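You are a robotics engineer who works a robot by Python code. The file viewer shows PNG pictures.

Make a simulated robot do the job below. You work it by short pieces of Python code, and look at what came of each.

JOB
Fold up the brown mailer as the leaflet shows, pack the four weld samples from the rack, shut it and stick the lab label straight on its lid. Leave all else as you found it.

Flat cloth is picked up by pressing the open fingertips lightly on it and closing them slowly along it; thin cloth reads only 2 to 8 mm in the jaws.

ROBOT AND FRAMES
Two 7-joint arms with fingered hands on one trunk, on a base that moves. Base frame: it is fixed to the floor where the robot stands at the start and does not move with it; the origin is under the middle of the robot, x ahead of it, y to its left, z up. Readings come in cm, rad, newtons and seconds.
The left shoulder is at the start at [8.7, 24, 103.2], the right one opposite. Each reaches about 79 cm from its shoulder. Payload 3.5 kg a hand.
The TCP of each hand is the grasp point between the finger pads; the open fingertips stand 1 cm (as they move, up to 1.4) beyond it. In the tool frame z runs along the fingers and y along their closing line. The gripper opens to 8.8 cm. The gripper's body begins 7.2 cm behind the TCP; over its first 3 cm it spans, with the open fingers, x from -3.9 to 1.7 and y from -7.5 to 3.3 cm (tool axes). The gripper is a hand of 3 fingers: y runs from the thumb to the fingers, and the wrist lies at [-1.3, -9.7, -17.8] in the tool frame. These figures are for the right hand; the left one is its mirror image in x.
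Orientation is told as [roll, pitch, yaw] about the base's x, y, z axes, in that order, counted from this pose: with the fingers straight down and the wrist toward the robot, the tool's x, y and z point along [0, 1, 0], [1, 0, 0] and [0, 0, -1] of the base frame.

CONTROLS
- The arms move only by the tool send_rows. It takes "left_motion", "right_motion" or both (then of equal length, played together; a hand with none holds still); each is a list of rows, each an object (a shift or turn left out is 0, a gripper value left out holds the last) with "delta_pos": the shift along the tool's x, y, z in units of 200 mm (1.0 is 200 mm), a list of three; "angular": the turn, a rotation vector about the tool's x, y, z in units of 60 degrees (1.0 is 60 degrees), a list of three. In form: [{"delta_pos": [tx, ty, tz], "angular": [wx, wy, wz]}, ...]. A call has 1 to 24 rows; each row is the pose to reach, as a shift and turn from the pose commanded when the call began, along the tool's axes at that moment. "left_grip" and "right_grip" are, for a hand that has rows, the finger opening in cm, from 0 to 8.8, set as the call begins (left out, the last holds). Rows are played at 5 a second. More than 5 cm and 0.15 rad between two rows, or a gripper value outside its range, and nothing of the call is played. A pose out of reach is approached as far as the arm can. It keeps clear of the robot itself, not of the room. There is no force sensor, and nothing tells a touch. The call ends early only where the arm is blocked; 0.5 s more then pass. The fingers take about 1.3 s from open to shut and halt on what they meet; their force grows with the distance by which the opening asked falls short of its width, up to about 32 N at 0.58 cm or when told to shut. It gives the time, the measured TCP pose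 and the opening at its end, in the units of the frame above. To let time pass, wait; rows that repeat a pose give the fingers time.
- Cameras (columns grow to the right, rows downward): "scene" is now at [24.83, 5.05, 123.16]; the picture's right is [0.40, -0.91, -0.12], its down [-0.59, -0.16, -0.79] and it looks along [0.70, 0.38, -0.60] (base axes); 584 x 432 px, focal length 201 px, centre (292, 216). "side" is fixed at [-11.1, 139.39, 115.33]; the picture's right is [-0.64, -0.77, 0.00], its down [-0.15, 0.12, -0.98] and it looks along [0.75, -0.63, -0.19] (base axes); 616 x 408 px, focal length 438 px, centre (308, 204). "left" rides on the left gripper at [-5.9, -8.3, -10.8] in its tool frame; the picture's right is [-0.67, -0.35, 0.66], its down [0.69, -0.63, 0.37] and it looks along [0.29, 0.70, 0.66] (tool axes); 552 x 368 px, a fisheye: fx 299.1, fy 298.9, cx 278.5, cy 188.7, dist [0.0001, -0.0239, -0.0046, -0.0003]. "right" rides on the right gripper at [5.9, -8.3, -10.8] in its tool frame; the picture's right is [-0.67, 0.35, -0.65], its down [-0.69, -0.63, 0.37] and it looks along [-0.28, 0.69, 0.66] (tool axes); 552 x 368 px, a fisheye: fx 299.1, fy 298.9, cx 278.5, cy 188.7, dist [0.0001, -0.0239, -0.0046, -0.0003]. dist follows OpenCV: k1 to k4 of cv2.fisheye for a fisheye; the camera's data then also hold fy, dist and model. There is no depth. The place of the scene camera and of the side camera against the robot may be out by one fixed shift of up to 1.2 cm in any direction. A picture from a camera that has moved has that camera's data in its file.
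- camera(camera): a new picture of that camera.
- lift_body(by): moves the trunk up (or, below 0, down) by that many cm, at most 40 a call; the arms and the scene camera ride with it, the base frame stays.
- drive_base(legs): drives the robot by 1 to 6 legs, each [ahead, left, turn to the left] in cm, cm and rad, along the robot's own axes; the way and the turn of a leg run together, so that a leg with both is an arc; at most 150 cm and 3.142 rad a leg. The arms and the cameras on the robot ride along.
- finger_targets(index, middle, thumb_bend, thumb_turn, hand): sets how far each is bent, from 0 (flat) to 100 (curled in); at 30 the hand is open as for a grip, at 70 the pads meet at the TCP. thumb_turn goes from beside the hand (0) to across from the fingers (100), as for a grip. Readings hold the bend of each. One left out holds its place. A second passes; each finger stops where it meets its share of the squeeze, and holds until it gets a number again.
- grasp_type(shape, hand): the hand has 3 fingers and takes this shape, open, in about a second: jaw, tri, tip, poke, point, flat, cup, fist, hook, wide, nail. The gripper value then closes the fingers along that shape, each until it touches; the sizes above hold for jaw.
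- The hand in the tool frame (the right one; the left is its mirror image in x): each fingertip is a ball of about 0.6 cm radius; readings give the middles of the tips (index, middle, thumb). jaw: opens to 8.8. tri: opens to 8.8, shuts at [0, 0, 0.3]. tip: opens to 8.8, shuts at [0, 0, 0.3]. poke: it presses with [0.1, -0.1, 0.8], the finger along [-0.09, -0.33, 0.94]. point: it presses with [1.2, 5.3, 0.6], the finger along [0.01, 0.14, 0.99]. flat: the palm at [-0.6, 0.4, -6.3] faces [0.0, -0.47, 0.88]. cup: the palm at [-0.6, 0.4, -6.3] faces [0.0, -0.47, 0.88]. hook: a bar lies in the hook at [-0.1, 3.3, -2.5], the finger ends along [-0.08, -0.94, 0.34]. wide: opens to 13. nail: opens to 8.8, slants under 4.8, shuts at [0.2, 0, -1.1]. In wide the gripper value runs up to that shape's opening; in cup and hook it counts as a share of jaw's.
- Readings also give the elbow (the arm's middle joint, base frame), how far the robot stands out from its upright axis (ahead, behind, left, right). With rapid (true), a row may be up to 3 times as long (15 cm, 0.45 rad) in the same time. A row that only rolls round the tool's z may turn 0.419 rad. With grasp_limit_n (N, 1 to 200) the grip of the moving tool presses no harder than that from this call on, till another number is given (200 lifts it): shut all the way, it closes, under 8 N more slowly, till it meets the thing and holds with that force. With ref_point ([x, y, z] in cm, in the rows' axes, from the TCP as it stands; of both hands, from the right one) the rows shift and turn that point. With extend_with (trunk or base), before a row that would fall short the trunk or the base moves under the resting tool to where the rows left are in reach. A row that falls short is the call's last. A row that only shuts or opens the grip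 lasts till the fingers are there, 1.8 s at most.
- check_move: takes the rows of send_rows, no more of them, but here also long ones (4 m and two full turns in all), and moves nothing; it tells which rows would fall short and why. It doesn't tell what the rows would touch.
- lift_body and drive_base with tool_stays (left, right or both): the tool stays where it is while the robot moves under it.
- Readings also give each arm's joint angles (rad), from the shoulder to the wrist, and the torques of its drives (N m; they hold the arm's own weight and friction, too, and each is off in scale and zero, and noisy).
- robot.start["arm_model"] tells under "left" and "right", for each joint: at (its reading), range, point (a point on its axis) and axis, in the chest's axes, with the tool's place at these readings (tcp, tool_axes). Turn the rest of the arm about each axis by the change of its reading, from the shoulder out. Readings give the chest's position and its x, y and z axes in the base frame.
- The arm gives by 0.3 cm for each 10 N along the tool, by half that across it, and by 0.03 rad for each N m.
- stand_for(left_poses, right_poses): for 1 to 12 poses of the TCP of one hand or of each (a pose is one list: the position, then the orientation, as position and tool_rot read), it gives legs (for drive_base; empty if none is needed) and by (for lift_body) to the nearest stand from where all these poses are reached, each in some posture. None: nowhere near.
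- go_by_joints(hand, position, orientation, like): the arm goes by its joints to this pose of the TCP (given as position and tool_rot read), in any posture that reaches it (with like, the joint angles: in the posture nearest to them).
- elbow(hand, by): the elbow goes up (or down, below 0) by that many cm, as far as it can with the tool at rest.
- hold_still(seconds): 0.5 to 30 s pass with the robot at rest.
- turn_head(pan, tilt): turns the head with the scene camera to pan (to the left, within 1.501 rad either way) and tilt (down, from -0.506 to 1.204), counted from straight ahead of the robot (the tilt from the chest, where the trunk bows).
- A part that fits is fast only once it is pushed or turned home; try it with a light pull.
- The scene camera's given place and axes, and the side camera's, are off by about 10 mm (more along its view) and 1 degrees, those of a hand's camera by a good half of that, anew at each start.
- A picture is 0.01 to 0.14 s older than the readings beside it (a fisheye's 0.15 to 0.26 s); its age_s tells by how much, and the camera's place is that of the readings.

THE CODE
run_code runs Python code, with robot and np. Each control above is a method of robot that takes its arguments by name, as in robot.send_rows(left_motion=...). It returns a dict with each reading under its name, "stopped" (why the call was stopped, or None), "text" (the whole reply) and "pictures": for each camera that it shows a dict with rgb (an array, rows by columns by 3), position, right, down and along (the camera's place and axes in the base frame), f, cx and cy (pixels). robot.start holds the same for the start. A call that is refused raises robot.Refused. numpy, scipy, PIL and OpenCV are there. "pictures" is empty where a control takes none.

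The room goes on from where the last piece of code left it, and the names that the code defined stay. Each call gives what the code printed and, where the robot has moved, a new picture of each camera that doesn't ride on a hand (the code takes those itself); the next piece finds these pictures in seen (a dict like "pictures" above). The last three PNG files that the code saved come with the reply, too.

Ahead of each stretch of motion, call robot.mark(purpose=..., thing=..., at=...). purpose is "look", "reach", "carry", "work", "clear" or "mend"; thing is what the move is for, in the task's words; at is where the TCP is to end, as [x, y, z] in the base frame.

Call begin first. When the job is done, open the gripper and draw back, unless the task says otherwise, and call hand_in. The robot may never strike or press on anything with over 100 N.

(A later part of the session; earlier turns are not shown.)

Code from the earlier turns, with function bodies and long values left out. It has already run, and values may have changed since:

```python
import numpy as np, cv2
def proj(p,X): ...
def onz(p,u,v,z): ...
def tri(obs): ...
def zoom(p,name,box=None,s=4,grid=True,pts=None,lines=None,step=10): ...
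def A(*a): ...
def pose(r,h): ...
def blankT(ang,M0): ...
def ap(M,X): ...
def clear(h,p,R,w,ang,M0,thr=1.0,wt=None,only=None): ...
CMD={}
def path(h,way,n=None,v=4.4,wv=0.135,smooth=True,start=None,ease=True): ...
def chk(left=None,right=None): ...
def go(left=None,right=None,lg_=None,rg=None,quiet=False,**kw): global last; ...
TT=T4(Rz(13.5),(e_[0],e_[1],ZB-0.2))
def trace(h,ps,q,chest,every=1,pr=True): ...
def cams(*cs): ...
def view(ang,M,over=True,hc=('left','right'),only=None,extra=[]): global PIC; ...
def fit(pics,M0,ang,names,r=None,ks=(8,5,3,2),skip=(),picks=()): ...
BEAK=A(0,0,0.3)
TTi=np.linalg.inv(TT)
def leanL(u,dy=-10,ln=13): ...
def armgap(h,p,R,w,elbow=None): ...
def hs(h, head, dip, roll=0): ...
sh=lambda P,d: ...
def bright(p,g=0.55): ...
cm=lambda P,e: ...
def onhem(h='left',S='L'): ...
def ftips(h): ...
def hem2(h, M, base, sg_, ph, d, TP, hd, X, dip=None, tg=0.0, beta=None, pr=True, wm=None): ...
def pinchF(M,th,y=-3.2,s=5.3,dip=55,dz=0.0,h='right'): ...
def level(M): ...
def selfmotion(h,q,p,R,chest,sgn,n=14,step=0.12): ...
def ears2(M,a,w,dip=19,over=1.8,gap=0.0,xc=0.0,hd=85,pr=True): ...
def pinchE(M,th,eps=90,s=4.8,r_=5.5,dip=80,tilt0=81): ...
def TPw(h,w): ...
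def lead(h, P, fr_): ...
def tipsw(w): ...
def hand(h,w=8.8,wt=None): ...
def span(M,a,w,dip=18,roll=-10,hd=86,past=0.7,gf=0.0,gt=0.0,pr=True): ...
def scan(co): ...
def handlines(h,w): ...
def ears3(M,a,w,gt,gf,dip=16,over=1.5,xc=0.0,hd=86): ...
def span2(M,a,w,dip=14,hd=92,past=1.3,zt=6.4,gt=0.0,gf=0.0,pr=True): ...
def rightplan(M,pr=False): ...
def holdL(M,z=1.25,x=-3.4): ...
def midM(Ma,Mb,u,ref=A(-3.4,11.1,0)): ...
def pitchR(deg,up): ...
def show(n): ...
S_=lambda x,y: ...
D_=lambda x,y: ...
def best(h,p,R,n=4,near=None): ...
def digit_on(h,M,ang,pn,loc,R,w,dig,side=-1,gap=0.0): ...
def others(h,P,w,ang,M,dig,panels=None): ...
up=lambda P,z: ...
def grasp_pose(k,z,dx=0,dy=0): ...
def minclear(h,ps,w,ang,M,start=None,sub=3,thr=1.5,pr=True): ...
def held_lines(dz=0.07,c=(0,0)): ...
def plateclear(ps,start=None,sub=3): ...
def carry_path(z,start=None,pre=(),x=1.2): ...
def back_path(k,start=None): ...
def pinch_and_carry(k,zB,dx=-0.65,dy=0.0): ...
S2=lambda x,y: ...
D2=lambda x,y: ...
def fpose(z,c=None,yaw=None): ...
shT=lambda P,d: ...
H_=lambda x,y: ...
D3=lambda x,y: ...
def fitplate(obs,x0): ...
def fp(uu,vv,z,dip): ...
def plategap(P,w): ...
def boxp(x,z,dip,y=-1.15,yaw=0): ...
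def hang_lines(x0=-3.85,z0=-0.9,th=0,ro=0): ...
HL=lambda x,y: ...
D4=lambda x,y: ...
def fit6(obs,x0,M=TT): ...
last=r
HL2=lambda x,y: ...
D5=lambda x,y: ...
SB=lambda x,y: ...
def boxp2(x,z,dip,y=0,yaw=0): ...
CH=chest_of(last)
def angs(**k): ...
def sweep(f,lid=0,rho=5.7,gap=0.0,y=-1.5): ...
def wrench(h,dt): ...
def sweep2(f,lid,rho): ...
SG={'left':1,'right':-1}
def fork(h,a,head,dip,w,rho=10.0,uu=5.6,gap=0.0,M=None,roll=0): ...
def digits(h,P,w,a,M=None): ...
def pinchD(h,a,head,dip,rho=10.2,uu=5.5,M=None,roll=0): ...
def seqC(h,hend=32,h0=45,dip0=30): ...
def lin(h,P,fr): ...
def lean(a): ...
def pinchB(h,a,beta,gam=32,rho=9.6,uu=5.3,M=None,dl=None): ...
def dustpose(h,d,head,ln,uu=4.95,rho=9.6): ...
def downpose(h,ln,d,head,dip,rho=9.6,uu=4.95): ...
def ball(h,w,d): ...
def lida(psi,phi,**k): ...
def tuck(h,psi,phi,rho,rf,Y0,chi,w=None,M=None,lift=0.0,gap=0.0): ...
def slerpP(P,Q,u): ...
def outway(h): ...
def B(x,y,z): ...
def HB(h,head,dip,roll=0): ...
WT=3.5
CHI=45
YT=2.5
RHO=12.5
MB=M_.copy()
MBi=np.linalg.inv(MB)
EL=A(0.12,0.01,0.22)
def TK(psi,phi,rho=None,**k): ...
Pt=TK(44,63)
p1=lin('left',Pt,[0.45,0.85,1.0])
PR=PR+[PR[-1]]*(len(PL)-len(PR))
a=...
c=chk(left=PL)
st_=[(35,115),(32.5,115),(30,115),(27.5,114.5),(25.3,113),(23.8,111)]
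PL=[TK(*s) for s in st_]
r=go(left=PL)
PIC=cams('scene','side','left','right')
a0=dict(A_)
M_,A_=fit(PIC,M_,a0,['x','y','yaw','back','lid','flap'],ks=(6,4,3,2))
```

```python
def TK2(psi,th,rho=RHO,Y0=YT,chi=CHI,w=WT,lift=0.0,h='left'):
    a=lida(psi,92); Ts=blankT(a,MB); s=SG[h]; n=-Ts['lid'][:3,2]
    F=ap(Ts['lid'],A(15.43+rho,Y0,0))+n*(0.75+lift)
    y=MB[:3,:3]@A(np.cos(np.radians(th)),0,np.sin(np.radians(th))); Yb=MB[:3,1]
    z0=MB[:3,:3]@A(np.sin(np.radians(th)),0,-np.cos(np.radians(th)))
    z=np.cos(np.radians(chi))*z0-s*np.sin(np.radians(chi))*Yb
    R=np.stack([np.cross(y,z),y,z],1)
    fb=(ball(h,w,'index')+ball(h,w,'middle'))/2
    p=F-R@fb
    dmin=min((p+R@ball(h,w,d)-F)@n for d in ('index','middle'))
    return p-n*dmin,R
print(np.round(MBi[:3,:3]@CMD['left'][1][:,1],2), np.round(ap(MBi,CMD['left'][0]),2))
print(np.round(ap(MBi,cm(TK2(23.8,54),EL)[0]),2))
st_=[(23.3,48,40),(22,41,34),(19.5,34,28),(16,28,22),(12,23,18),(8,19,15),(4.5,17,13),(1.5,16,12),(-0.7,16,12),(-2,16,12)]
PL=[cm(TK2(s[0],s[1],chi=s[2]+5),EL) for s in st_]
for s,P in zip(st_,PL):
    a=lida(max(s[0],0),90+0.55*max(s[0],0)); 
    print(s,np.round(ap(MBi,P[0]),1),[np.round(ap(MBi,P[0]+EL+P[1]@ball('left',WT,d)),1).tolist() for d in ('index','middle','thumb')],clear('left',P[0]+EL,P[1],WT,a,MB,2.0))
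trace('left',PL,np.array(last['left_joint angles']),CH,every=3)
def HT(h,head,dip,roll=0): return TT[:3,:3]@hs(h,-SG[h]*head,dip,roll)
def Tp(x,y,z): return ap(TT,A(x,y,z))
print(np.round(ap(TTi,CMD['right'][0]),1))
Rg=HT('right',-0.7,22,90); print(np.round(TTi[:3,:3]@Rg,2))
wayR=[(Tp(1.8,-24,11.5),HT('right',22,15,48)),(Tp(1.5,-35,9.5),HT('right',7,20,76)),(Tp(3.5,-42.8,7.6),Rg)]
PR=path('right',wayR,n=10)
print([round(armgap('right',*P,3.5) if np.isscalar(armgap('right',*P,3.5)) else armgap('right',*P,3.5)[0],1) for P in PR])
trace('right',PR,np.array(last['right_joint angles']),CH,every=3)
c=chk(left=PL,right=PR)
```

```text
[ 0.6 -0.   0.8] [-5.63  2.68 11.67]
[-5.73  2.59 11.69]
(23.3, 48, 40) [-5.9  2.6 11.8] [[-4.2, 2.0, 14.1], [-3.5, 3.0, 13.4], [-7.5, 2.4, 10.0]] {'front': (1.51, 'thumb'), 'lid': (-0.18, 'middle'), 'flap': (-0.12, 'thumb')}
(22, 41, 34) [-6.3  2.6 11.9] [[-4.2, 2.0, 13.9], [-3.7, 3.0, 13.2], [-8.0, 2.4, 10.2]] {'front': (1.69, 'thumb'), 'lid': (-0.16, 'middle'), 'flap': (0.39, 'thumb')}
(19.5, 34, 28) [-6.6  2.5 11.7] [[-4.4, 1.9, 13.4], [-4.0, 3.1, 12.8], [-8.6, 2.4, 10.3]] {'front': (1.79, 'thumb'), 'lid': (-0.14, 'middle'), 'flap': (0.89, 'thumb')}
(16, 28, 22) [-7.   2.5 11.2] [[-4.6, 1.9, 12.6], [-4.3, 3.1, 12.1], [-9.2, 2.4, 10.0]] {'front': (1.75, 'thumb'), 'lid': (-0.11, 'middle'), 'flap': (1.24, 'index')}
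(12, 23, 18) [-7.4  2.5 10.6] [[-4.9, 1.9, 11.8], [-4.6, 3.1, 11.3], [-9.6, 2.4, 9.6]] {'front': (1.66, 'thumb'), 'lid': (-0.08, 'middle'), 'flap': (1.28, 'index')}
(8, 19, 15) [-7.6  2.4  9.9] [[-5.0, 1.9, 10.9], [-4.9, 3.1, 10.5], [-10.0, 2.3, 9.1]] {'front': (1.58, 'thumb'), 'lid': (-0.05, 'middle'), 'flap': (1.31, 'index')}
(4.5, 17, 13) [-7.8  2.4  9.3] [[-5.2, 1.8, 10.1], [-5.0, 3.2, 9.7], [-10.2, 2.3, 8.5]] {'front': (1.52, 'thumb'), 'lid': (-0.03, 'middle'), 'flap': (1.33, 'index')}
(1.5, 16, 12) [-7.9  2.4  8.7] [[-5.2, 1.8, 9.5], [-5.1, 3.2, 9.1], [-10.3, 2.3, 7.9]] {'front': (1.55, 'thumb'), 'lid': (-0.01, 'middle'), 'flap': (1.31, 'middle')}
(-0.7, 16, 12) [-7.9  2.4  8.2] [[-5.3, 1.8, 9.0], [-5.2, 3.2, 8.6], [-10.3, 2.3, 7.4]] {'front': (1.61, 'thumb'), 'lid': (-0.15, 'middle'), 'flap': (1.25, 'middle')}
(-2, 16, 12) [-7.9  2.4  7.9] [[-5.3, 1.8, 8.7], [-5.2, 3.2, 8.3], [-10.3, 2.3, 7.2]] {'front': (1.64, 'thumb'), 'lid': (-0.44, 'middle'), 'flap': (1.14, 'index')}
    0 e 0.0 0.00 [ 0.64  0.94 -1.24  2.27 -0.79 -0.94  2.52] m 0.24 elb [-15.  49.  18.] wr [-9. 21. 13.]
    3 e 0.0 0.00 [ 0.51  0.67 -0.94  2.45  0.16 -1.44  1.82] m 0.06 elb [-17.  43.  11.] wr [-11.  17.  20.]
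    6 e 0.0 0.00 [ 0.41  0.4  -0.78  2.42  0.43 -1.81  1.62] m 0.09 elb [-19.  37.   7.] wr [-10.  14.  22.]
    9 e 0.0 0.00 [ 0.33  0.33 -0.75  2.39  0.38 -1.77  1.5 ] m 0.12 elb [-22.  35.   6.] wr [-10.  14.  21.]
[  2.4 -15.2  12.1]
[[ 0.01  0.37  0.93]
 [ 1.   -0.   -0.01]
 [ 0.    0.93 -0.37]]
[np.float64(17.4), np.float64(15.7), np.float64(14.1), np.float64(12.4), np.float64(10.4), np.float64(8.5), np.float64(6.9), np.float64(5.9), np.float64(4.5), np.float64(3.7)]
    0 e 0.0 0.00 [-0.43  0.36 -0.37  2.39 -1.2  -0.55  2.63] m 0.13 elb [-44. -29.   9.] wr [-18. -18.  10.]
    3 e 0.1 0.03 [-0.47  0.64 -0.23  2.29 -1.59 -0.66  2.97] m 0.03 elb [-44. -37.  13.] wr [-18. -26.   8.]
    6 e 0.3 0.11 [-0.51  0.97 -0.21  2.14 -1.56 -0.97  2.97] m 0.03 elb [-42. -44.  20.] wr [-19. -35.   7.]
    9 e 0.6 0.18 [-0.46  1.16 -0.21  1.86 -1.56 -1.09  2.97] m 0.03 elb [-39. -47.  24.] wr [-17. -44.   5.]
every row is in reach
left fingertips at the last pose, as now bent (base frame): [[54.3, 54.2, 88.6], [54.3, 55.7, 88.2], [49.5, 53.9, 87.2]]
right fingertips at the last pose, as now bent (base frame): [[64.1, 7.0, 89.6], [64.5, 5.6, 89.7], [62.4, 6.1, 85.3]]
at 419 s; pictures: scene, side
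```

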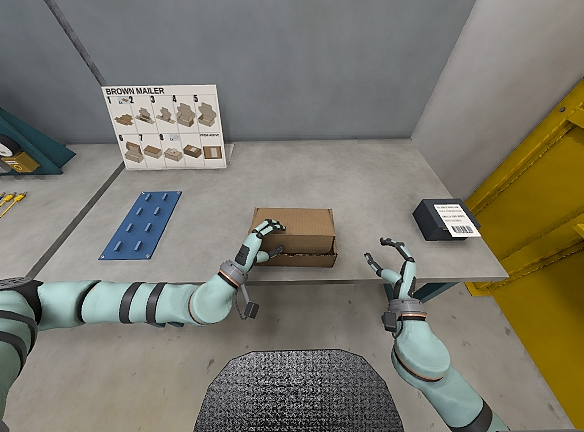

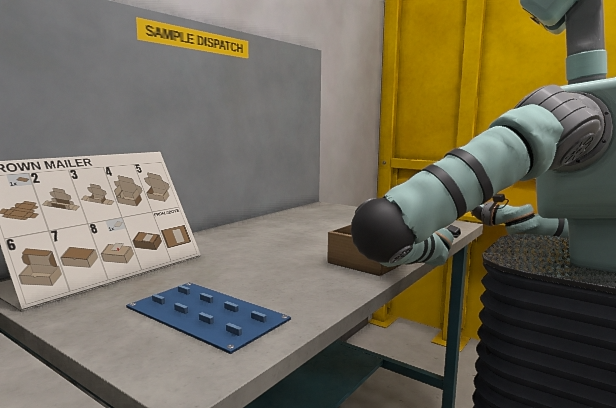

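```python
st_=[(23.3,48,44),(22,41,42),(19.5,34,40),(16,28,38),(12,23,36),(8,19,35),(4.5,17,35),(1.5,16,35),(-0.7,16,35),(-2,16,35)]
PL=[cm(TK2(s[0],s[1],chi=s[2]),EL) for s in st_]
for s,P in zip(st_,PL):
    a=lida(max(s[0],0),90+0.55*max(s[0],0)); print(s,clear('left',P[0]+EL,P[1],WT,a,MB,1.5))
trace('left',PL,np.array(last['left_joint angles']),CH,every=3)
q0=np.array(last['right_joint angles'])
for hd,dp in ((-0.7,22),(10,22),(-12,22),(-0.7,30)):
    Rg=HT('right',hd,dp,90)
    wayR=[(Tp(1.8,-24,11.5),HT('right',22,15,48)),(Tp(1.5,-35,9.5),HT('right',(7+hd)/1,20,76)),(Tp(3.5,-42.8,7.6),Rg)]
    PR=path('right',wayR,n=8)
    Rp=HB('right',hd+0.7,dp+13,90)
    more=[(Tp(9.3,-42.8,7.2),Rg),(Tp(6,-42.8,11),Rg),(Tp(5,-30,15),Rg),(Tp(5,-15,16),Rp),(B(-4.6,-1.9,14),Rp),(B(-4.6,-1.9,10.4),Rp)]
    ps=PR+path('right',more,start=PR[-1],n=16)
    print(hd,dp); trace('right',ps,q0,CH,every=4)
    c=chk(right=ps)
```

```text
(23.3, 48, 44) {'lid': (-0.18, 'middle'), 'flap': (-0.12, 'thumb')}
(22, 41, 42) {'lid': (-0.16, 'middle'), 'flap': (0.39, 'thumb')}
(19.5, 34, 40) {'lid': (-0.14, 'middle'), 'flap': (0.9, 'thumb')}
(16, 28, 38) {'lid': (-0.11, 'middle'), 'flap': (1.26, 'index')}
(12, 23, 36) {'lid': (-0.08, 'middle'), 'flap': (1.34, 'index')}
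(8, 19, 35) {'lid': (-0.05, 'middle'), 'flap': (1.42, 'index')}
(4.5, 17, 35) {'lid': (-0.03, 'middle'), 'flap': (1.39, 'middle')}
(1.5, 16, 35) {'lid': (-0.01, 'middle'), 'flap': (1.37, 'middle')}
(-0.7, 16, 35) {'lid': (-0.15, 'middle'), 'flap': (1.3, 'middle')}
(-2, 16, 35) {'lid': (-0.43, 'middle'), 'flap': (1.23, 'middle')}
    0 e 0.0 0.00 [ 0.64  0.93 -1.24  2.28 -0.76 -0.96  2.49] m 0.23 elb [-15.  49.  17.] wr [-9. 21. 13.]
    3 e 0.0 0.00 [ 0.49  0.81 -0.94  2.43  0.05 -1.1   1.92] m 0.09 elb [-17.  47.  14.] wr [-10.  19.  19.]
    6 e 0.0 0.00 [ 0.41  0.67 -0.79  2.42  0.39 -1.29  1.73] m 0.09 elb [-19.  44.  11.] wr [-9. 19. 20.]
    9 e 0.0 0.00 [ 0.31  0.58 -0.72  2.39  0.4  -1.26  1.58] m 0.12 elb [-22.  42.   9.] wr [-9. 19. 19.]
-0.7 22
    0 e 0.0 0.00 [-0.43  0.37 -0.36  2.39 -1.22 -0.55  2.65] m 0.13 elb [-44. -30.   9.] wr [-18. -19.  10.]
    4 e 0.3 0.08 [-0.5   0.89 -0.21  2.19 -1.57 -0.9   2.97] m 0.03 elb [-43. -43.  18.] wr [-19. -32.   7.]
    8 e 0.5 0.16 [-0.38  1.16 -0.24  1.82 -1.56 -1.05  2.97] m 0.03 elb [-37. -47.  23.] wr [-15. -44.   5.]
    12 e 0.0 0.00 [-0.5   1.06 -0.04  2.16 -1.45 -0.83  2.74] m 0.27 elb [-41. -46.  22.] wr [-15. -37.  11.]
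    16 e 2.7 0.06 [-0.23  0.68 -0.36  2.48 -0.72 -0.88  1.5 ] m 0.03 elb [-38. -38.  11.] wr [-15. -21.  15.]
    20 e 0.0 0.00 [ 0.06  0.16 -0.81  2.38 -0.76 -1.24  1.18] m 0.14 elb [-30. -23.   4.] wr [-14.  -4.  18.]
    23 e 0.0 0.00 [ 0.13  0.11 -0.94  2.08 -0.97 -1.27  1.46] m 0.43 elb [-28. -21.   4.] wr [-14.   2.  13.]
right hand would fall short: row 17, 18, 19, 20, 21, 22, 23, 24 (row 17: joint 4 at its end (1 is at the shoulder); short by 1.6 cm and 0.035 rad; another posture of the arm reaches the last pose; with extend_with the robot looks for a place from which the rows are in reach)
right fingertips at the last pose, as now bent (base frame): [[57.1, 51.5, 92.2], [57.4, 50.1, 92.3], [54.5, 50.5, 88.4]]
10 22
    0 e 0.0 0.00 [-0.43  0.37 -0.36  2.39 -1.22 -0.55  2.65] m 0.13 elb [-44. -30.   9.] wr [-18. -19.  10.]
    4 e 0.9 0.29 [-0.47  1.09 -0.29  2.14 -1.57 -1.03  2.97] m 0.03 elb [-40. -46.  22.] wr [-18. -35.   7.]
    8 e 1.5 0.46 [-0.28  1.36 -0.45  1.72 -1.56 -1.25  2.97] m 0.03 elb [-33. -50.  27.] wr [-14. -48.   5.]
    12 e 0.5 0.14 [-0.5   1.3  -0.13  2.07 -1.55 -1.    2.97] m 0.03 elb [-37. -49.  27.] wr [-15. -41.  11.]
    16 e 1.5 0.03 [-0.24  0.94 -0.32  2.48 -0.78 -0.76  1.76] m 0.03 elb [-36. -44.  16.] wr [-15. -25.  16.]
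    20 e 0.0 0.00 [ 0.12  0.37 -0.77  2.45 -0.55 -1.16  1.19] m 0.07 elb [-28. -29.   5.] wr [-14.  -8.  18.]
    23 e 0.0 0.00 [ 0.15  0.24 -0.91  2.17 -0.85 -1.1   1.38] m 0.34 elb [-28. -25.   4.] wr [-13.  -2.  13.]
right hand would fall short: row 18, 19, 20, 21, 22 (row 18: joint 4 at its end (1 is at the shoulder); short by 4.1 cm and 0.07 rad; another posture of the arm reaches the last pose; with extend_with the robot looks for a place from which the rows are in reach)
right fingertips at the last pose, as now bent (base frame): [[56.9, 51.7, 92.2], [57.5, 50.5, 92.3], [54.5, 50.3, 88.4]]
-12 22
    0 e 0.0 0.00 [-0.43  0.38 -0.35  2.38 -1.23 -0.54  2.66] m 0.13 elb [-44. -30.   9.] wr [-18. -19.  10.]
    4 e 0.0 0.00 [-0.5   0.69 -0.17  2.23 -1.55 -0.83  2.84] m 0.17 elb [-45. -38.  15.] wr [-19. -29.   7.]
    8 e 0.0 0.00 [-0.4   0.89 -0.08  1.91 -1.53 -0.87  2.77] m 0.23 elb [-40. -43.  17.] wr [-14. -40.   5.]
    12 e 0.0 0.00 [-0.45  0.71  0.03  2.24 -1.36 -0.65  2.27] m 0.27 elb [-43. -39.  14.] wr [-15. -34.  11.]
    16 e 1.8 0.04 [-0.23  0.37 -0.4   2.48 -0.81 -0.94  1.3 ] m 0.03 elb [-39. -30.   7.] wr [-15. -17.  15.]
    20 e 0.0 0.00 [ 0.05  0.01 -0.84  2.27 -0.96 -1.36  1.26] m 0.24 elb [-31. -18.   4.] wr [-14.  -0.  18.]
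    23 e 0.0 0.00 [ 0.16 -0.02 -0.96  1.97 -1.04 -1.5   1.58] m 0.39 elb [-28. -17.   4.] wr [-13.   6.  13.]
right hand would fall short: row 17, 18, 19, 20 (row 17: joint 4 at its end (1 is at the shoulder); short by 1.6 cm and 0.035 rad; another posture of the arm reaches the last pose; with extend_with the robot looks for a place from which the rows are in reach)
right fingertips at the last pose, as now bent (base frame): [[57.2, 51.2, 92.2], [57.3, 49.8, 92.3], [54.5, 50.7, 88.4]]
-0.7 30
    0 e 0.0 0.00 [-0.43  0.37 -0.36  2.39 -1.22 -0.54  2.65] m 0.13 elb [-44. -30.   9.] wr [-18. -19.  10.]
    4 e 0.4 0.11 [-0.49  0.91 -0.24  2.16 -1.57 -0.97  2.97] m 0.03 elb [-42. -43.  18.] wr [-18. -32.   7.]
    8 e 0.1 0.02 [-0.46  1.16 -0.11  1.9  -1.53 -0.81  2.97] m 0.03 elb [-39. -48.  24.] wr [-15. -44.   8.]
    12 e 0.0 0.00 [-0.53  0.89  0.14  2.24 -1.33 -0.45  2.38] m 0.27 elb [-43. -43.  19.] wr [-15. -37.  14.]
    16 e 6.1 0.14 [-0.18  0.73 -0.33  2.48 -0.37 -1.06  1.35] m 0.03 elb [-36. -40.  11.] wr [-14. -22.  16.]
    20 e 0.0 0.00 [ 0.12  0.12 -0.78  2.42 -0.52 -1.44  1.09] m 0.09 elb [-28. -22.   4.] wr [-14.  -4.  21.]
    23 e 0.0 0.00 [ 0.18  0.09 -0.93  2.14 -0.72 -1.42  1.36] m 0.37 elb [-27. -20.   4.] wr [-13.   2.  16.]
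right hand would fall short: row 16, 17, 18, 19, 20, 21, 22, 23, 24 (row 16: joint 4 at its end (1 is at the shoulder); short by 1.6 cm and 0.017 rad; another posture of the arm reaches the last pose; with extend_with the robot looks for a place from which the rows are in reach)
right fingertips at the last pose, as now bent (base frame): [[57.3, 51.5, 92.0], [57.7, 50.2, 92.1], [54.2, 50.4, 88.6]]
at 419 s; pictures: scene, side
```

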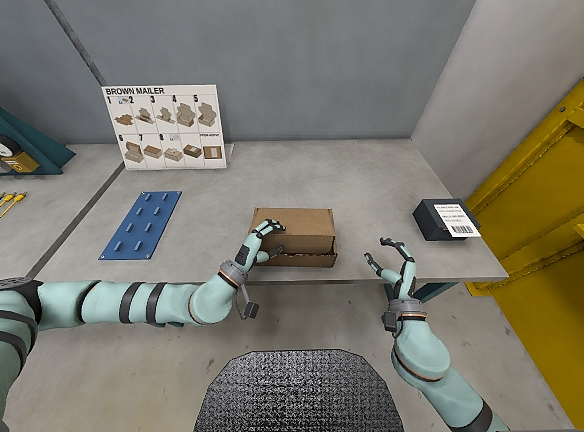

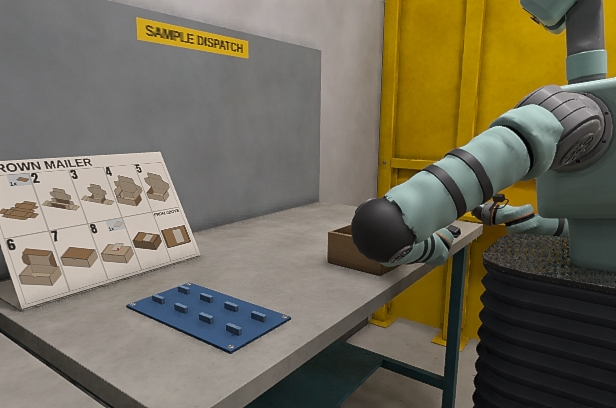

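```python
Rg=HT('right',-7,24,90)
wayR=[(Tp(2.6,-24,11.5),HT('right',18,16,46)),(Tp(2.4,-35,9.5),HT('right',1,22,76)),(Tp(3.8,-42.2,7.6),Rg)]
PR=path('right',wayR,n=10)
print([round(float(np.ravel(armgap('right',*P,3.5))[0]),1) for P in PR])
c=chk(left=PL,right=PR); assert 'every row' in c['text']
robot.mark(purpose='work',thing='lid of the mailer',at=[float(v) for v in PL[-1][0]])
r=go(left=PL,right=PR)
PIC=cams('scene','side','left','right')
a0=dict(A_); a0.update(lid=89,flap=90)
M_,A_=fit(PIC,M_,a0,['x','y','yaw','lid'],ks=(6,4,3,2))
view(A_,M_)
print('elbows',np.round(ap(TTi,A(*last['left_elbow'])),1),np.round(ap(TTi,A(*last['right_elbow'])),1))
```

```text
[17.3, 15.4, 13.7, 11.7, 9.7, 7.9, 6.3, 5.3, 4.0, 3.3]
every row is in reach
left fingertips at the last pose, as now bent (base frame): [[54.2, 54.3, 89.0], [54.3, 55.5, 88.2], [49.5, 54.0, 87.4]]
right fingertips at the last pose, as now bent (base frame): [[64.4, 7.5, 89.6], [64.6, 6.1, 89.7], [62.5, 6.8, 85.3]]
left t 422.4 err [-0.01  0.09  0.35] [ 0.42 -0.2  -0.11] w 3.5 q [0.953, 0.951, -1.375, 2.426, 0.232, -1.319, 2.423] tips [[-0.54, 2.39, 0.42], [0.9, 2.33, 0.32], [-0.03, -2.46, 0.17]]
right t 422.4 err [-0.2   0.07 -0.04] [ 0.05  0.17 -0.04] w 3.56 q [-0.49, 0.935, -0.047, 1.946, -1.623, -0.826, 2.894] tips [[0.52, 2.31, 0.37], [-0.9, 2.38, 0.24], [-0.03, -2.45, 0.26]]
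in T [11.33  3.85  0.1 ] rpy [ 0.    0.   -3.11] {'front': 87.5, 'back': 90.3, 'eBR': 90.0, 'eFR': 90.0, 'eBL': 89.0, 'eFL': 89.0, 'lid': 91.5, 'sL': 90.0, 'bL': 90.0, 'iL': 90.0, 'sR': 90.0, 'bR': 90.0, 'iR': 90.0, 'flap': 90.0, 'dL': 89.0, 'dR': 89.0} med 0.57
elbows [-8.5 47.1 22.8] [-41.7 -43.9  18.9]
at 422 s; pictures: scene, side, a.png, b.png, c.png
```

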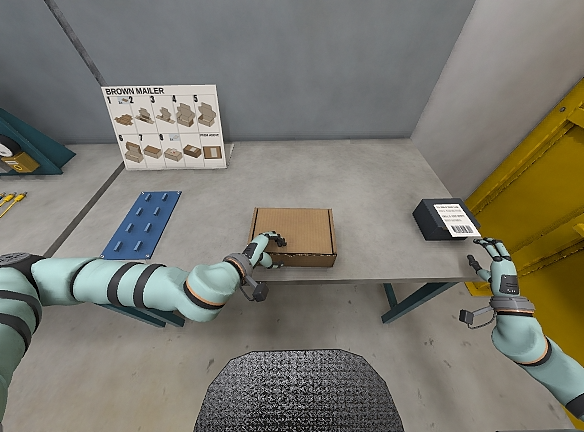

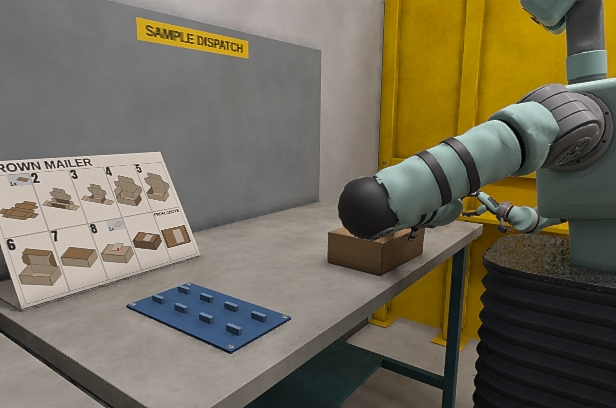

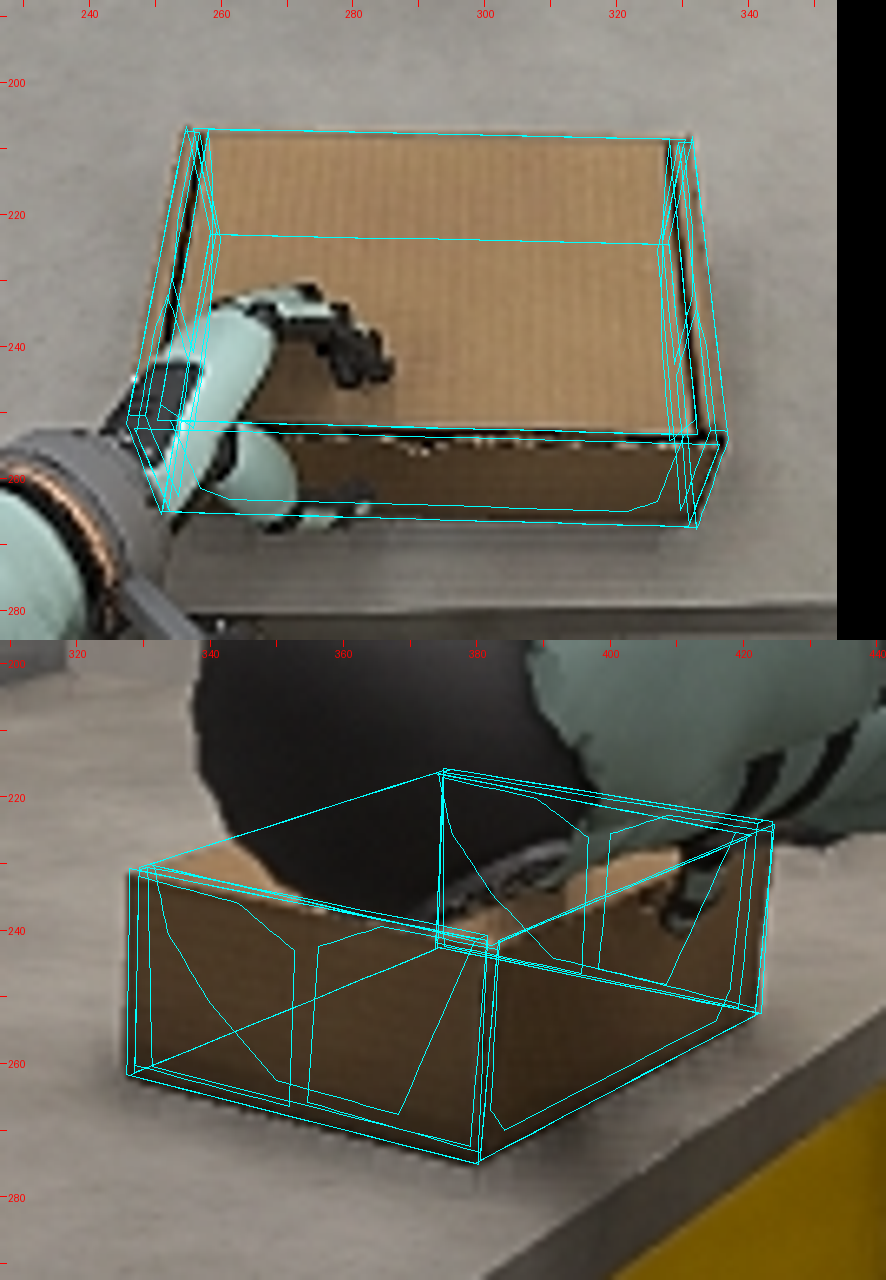

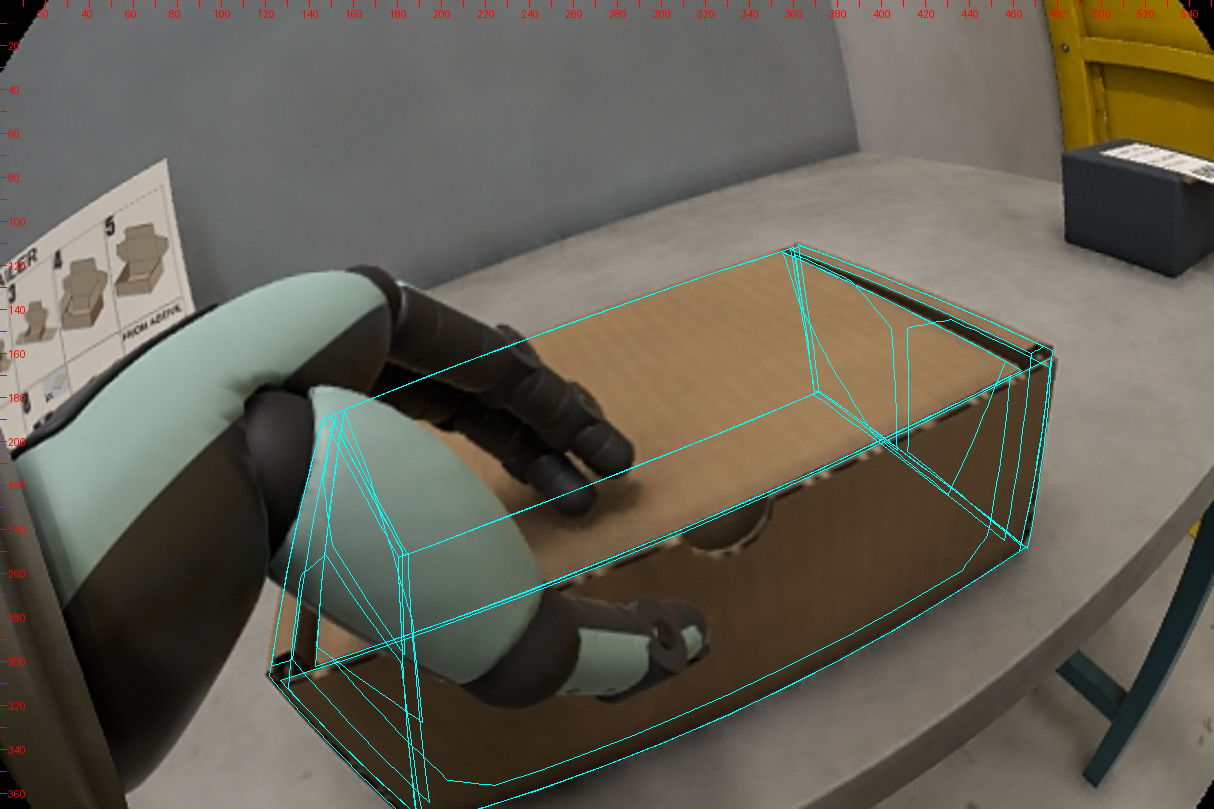

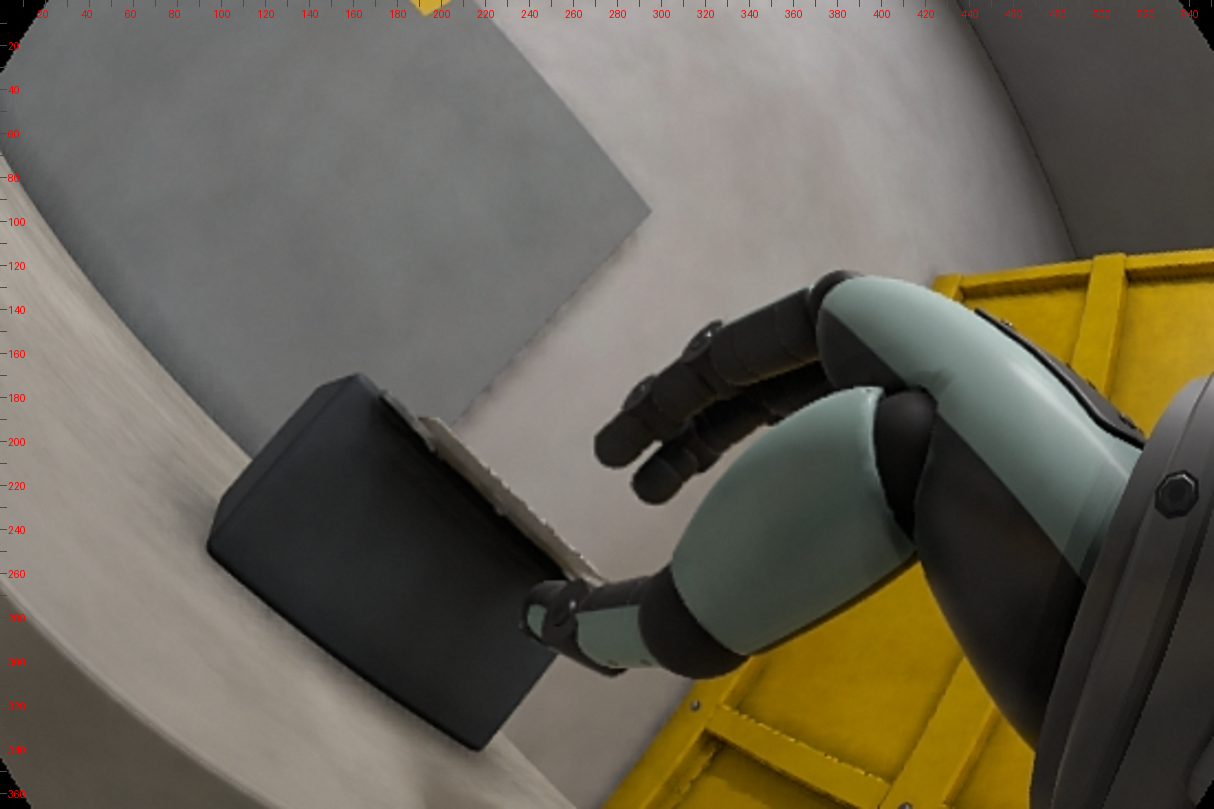

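```python
LAB=np.array([Tp(19.6,-38.9,7.4),Tp(19.7,-46.6,7.35),Tp(8.2,-46.7,7.1),Tp(8.4,-38.9,7.1)])
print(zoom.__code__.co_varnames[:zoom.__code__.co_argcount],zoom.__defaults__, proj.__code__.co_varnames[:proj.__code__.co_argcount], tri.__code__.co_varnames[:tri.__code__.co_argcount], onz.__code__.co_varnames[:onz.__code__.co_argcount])
zoom(PIC['right'],'a.png',(140,150,300,290),7,pts=LAB)
zoom(PIC['scene'],'b.png',(405,190,505,260),11,pts=LAB)
print(np.round(proj(PIC['right'],LAB),1),np.round(proj(PIC['scene'],LAB),1),np.round(proj(PIC['left'],LAB),1))
print(np.round(ap(TTi,A(*PIC['right']['position'])),2))
```

```text
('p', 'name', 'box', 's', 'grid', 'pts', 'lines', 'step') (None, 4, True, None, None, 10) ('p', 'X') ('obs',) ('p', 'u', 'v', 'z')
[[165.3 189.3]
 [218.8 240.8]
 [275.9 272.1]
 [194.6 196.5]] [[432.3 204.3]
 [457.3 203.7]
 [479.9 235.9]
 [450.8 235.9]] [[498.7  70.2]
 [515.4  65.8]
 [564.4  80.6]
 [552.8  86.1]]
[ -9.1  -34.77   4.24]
at 422 s; pictures: a.png, b.png
```

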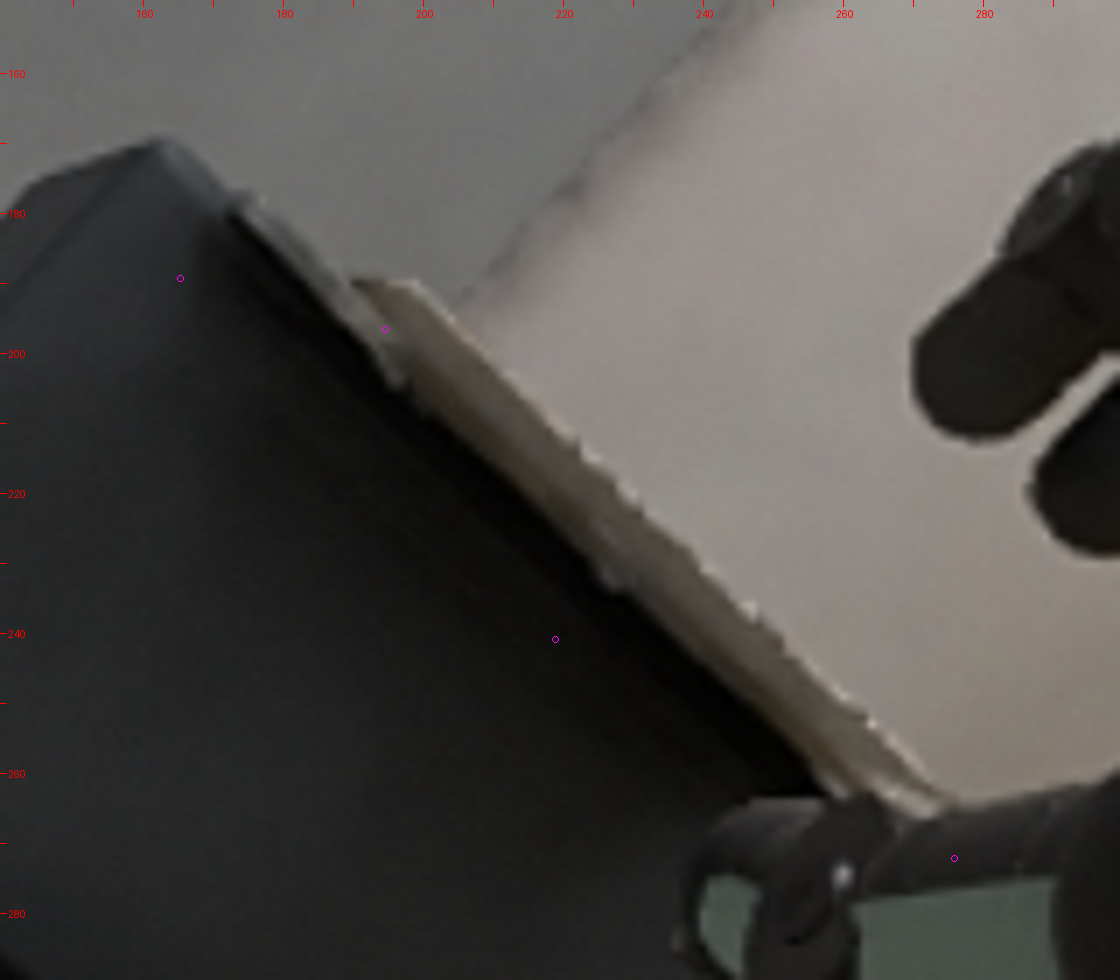

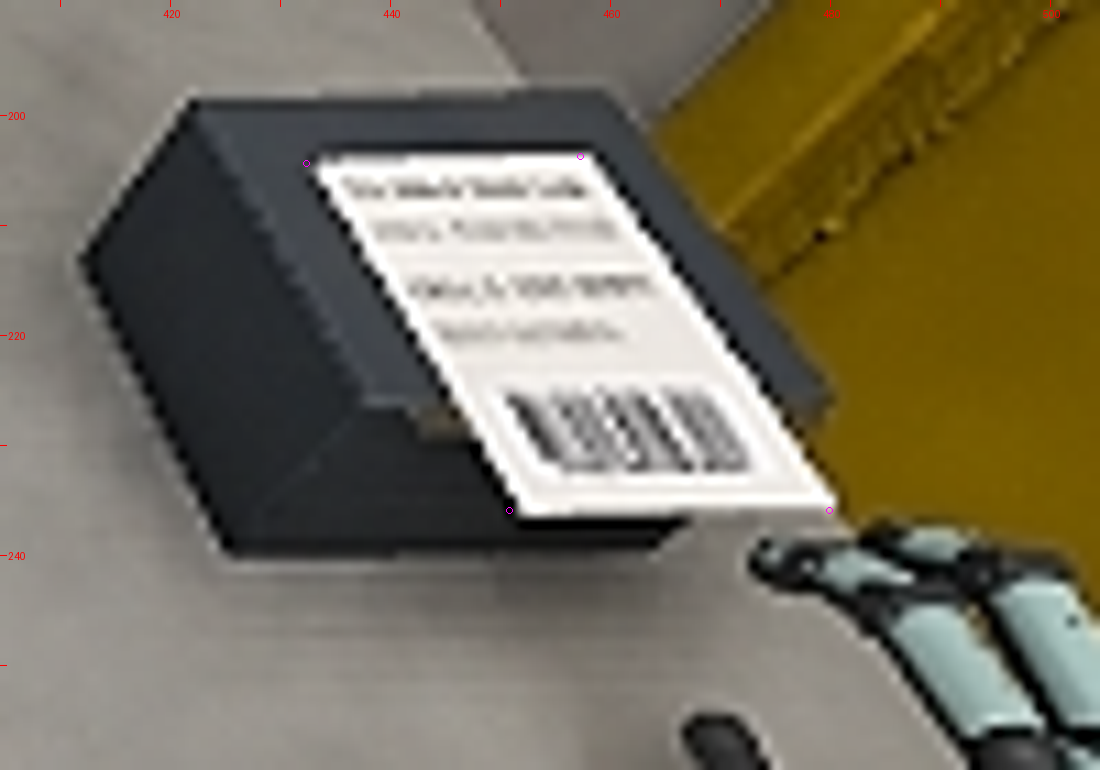

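```python
def T_(x): 
    x=x[0] if isinstance(x,tuple) else x
    return np.round(ap(TTi,np.array(x)),2)
t1=tri([(PIC['right'],199.0,189.8),(PIC['scene'],451.8,236.4)]); print(t1,T_(t1))
t2=tri([(PIC['right'],276.0,265.5),(PIC['scene'],480.8,235.7)]); print(t2,T_(t2))
t3=tri([(PIC['right'],174.5,177.5),(PIC['scene'],442.8,229.0)]); print('bar',t3,T_(t3))
t4=tri([(PIC['right'],162,170),(PIC['scene'],437.5,226.3)]); print('corner',t4,T_(t4))
t5=tri([(PIC['right'],94,248.5),(PIC['scene'],425,240)]); print('foot',t5,T_(t5))
for z in (7.4,7.6):
    print(z,[T_(onz(PIC['scene'],u,v,80.05+z)).tolist() for u,v in [(432.6,204.2),(458,203.4),(480.8,235.7),(451.8,236.4)]])
# tips as seen
tp=[A(*last['right_position'])+pose(last,'right')[1]@A(*t) for t in last['right_fingertips']]
print(np.round(proj(PIC['scene'],np.array(tp)),1),np.round(proj(PIC['right'],np.array(tp)),1))
```

```text
(array([66.8 , 11.23, 87.55]), [0.01, 0.01]) [  7.99 -38.72   7.5 ]
(array([68.65,  3.79, 87.54]), [0.12, 0.12]) [  8.05 -46.39   7.49]
bar (array([68.94, 12.97, 87.46]), [0.04, 0.04]) [ 10.48 -37.54   7.41]
corner (array([69.73, 14.06, 87.35]), [0.01, 0.01]) [ 11.5  -36.66   7.3 ]
foot (array([69.7 , 13.99, 80.22]), [0.07, 0.07]) [ 11.46 -36.72   0.17]
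7.4 [[19.65, -39.0, 7.4], [19.77, -46.83, 7.4], [8.08, -46.64, 7.4], [8.05, -38.81, 7.4]]
7.6 [[19.47, -38.81, 7.6], [19.59, -46.6, 7.6], [7.95, -46.41, 7.6], [7.92, -38.62, 7.6]]
[[475.  241.9]
 [481.6 242.5]
 [469.3 257.6]] [[277.1 201.7]
 [295.8 217. ]
 [249.7 276.9]]
at 422 s; pictures: none, as the robot has not moved
```

```python
import cv2
from PIL import Image
acc=np.mean([cams('side')['side']['rgb'].astype(float) for _ in range(8)],0)
src=np.float32([[124,230],[193,222],[199,250],[130,260]])
crop=acc[215:265,122:200]; Image.fromarray(cv2.resize(crop,None,fx=14,fy=14,interpolation=cv2.INTER_CUBIC).clip(0,255).astype(np.uint8)).save('a.png')
acc2=np.mean([cams('scene')['scene']['rgb'].astype(float) for _ in range(8)],0)
crop=acc2[138:166,160:228]; Image.fromarray(cv2.resize(crop,None,fx=16,fy=16,interpolation=cv2.INTER_CUBIC).clip(0,255).astype(np.uint8)).save('b.png')
```

```text
at 422 s; pictures: a.png, b.png
```

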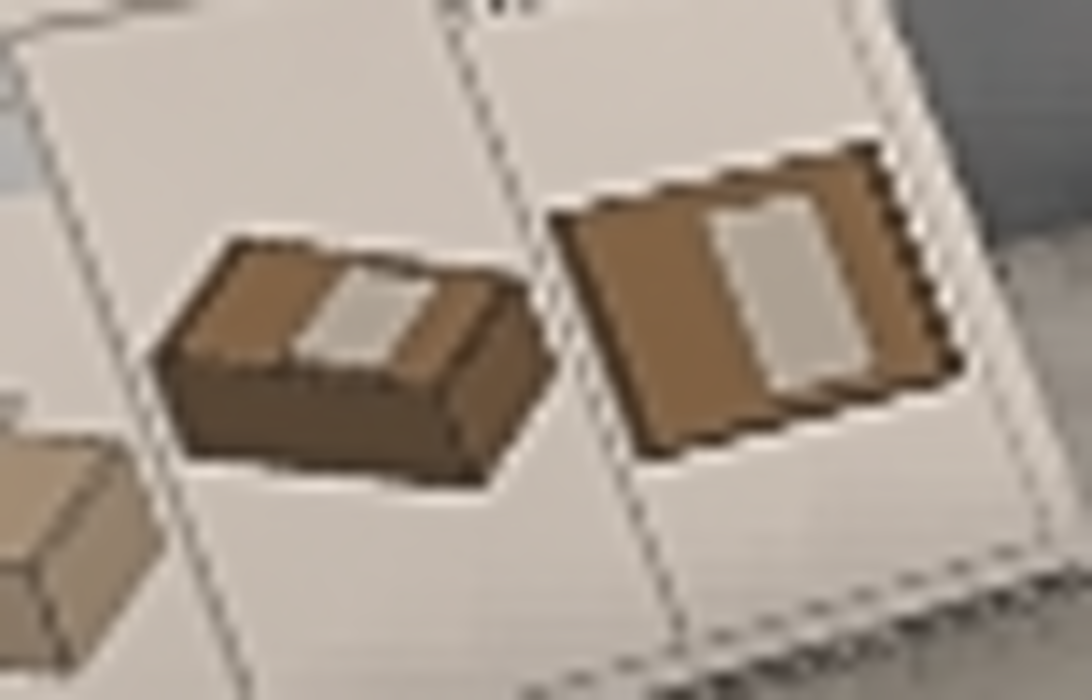

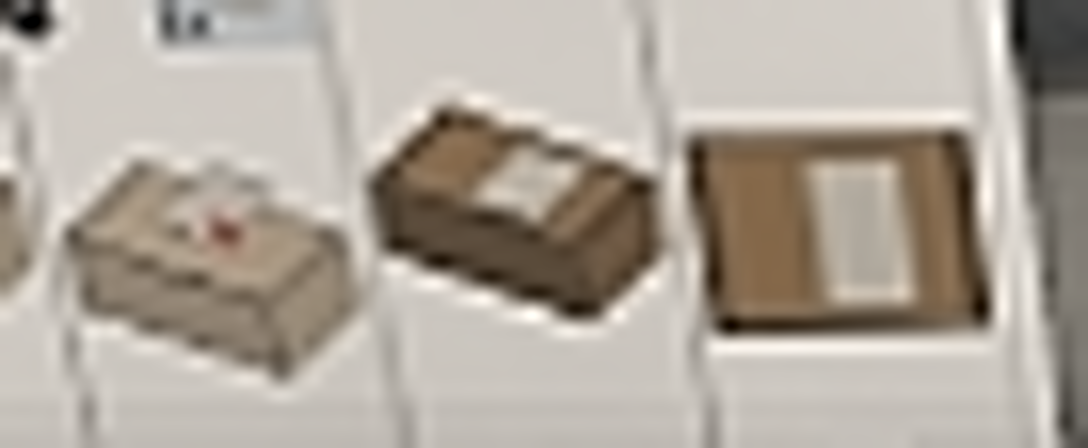

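```python
MB=M_.copy(); MBi=np.linalg.inv(MB); ML=MB
ER=A(-0.2,0.07,-0.04)
Pg=cm((Tp(9.15,-42.58,7.5)-Rg@BEAK,Rg),ER)
PR=lin('right',Pg,[0.15,0.45,0.75,0.93,1.0])
print([np.round(ap(TTi,Pg[0]+ER+Rg@ball('right',w,d)),2).tolist() for w in (3.5,0) for d in ('index','middle','thumb')], armgap('right',*Pg,3.5))
def RP(th,chi,h='left'):
    s=SG[h]; y=MB[:3,:3]@A(np.cos(np.radians(th)),0,np.sin(np.radians(th))); z0=MB[:3,:3]@A(np.sin(np.radians(th)),0,-np.cos(np.radians(th)))
    z=np.cos(np.radians(chi))*z0-s*np.sin(np.radians(chi))*MB[:3,1]; return np.stack([np.cross(y,z),y,z],1)
Rw=RP(8,40)
PL=path('left',[(CMD['left'][0]+A(0,0,2.2),CMD['left'][1]),(B(-3.5,4,12.6),RP(12,38)),(B(2.0,5.5,13.0),Rw)],n=5)
minclear('left',PL[1:],WT,lida(0,90),MB,start=PL[0],thr=2)
c=chk(left=PL,right=PR); assert 'every row' in c['text']
robot.mark(purpose='reach',thing='lab label',at=[float(v) for v in Pg[0]])
r=go(left=PL,right=PR)
PIC=cams('scene','side','left','right')
M_,A_=fit(PIC,M_,A_,['x','y','yaw','lid'],ks=(6,4,3,2))
view(A_,M_)
```

```text
[[10.25, -42.21, 9.86], [10.1, -43.57, 9.88], [8.0, -42.44, 5.08], [9.56, -42.13, 8.29], [9.39, -43.49, 8.29], [8.77, -42.53, 6.62]] -0.38723597045327407
left 3.5 {'front': (1.79, 'thumb', 0), 'lid': (1.72, 'middle', 0)}
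every row is in reach
left fingertips at the last pose, as now bent (base frame): [[63.6, 59.0, 93.6], [63.4, 60.1, 92.8], [58.9, 58.7, 92.8]]
right fingertips at the last pose, as now bent (base frame): [[69.6, 8.3, 89.7], [69.8, 6.9, 89.7], [67.7, 7.6, 85.4]]
left t 424.4 err [ 0.11  0.11 -0.02] [-0.01  0.09 -0.13] w 3.52 q [1.223, 1.112, -1.318, 2.161, 0.585, -0.789, 2.213] tips [[-0.54, 2.39, 0.42], [1.09, 2.41, 0.28], [-0.03, -2.46, 0.17]]
right t 424.4 err [-0.19 -0.   -0.21] [0.03 0.11 0.02] w 3.56 q [-0.319, 0.937, -0.079, 1.854, -1.581, -0.742, 2.827] tips [[0.52, 2.31, 0.37], [-0.9, 2.38, 0.24], [-0.03, -2.45, 0.26]]
in T [11.21  4.09  0.1 ] rpy [ 0.    0.   -3.03] {'front': 87.5, 'back': 90.3, 'eBR': 90.0, 'eFR': 90.0, 'eBL': 89.0, 'eFL': 89.0, 'lid': 90.9, 'sL': 90.0, 'bL': 90.0, 'iL': 90.0, 'sR': 90.0, 'bR': 90.0, 'iR': 90.0, 'flap': 90.0, 'dL': 89.0, 'dR': 89.0} med 0.62
at 424 s; pictures: scene, side, a.png, b.png, c.png
```

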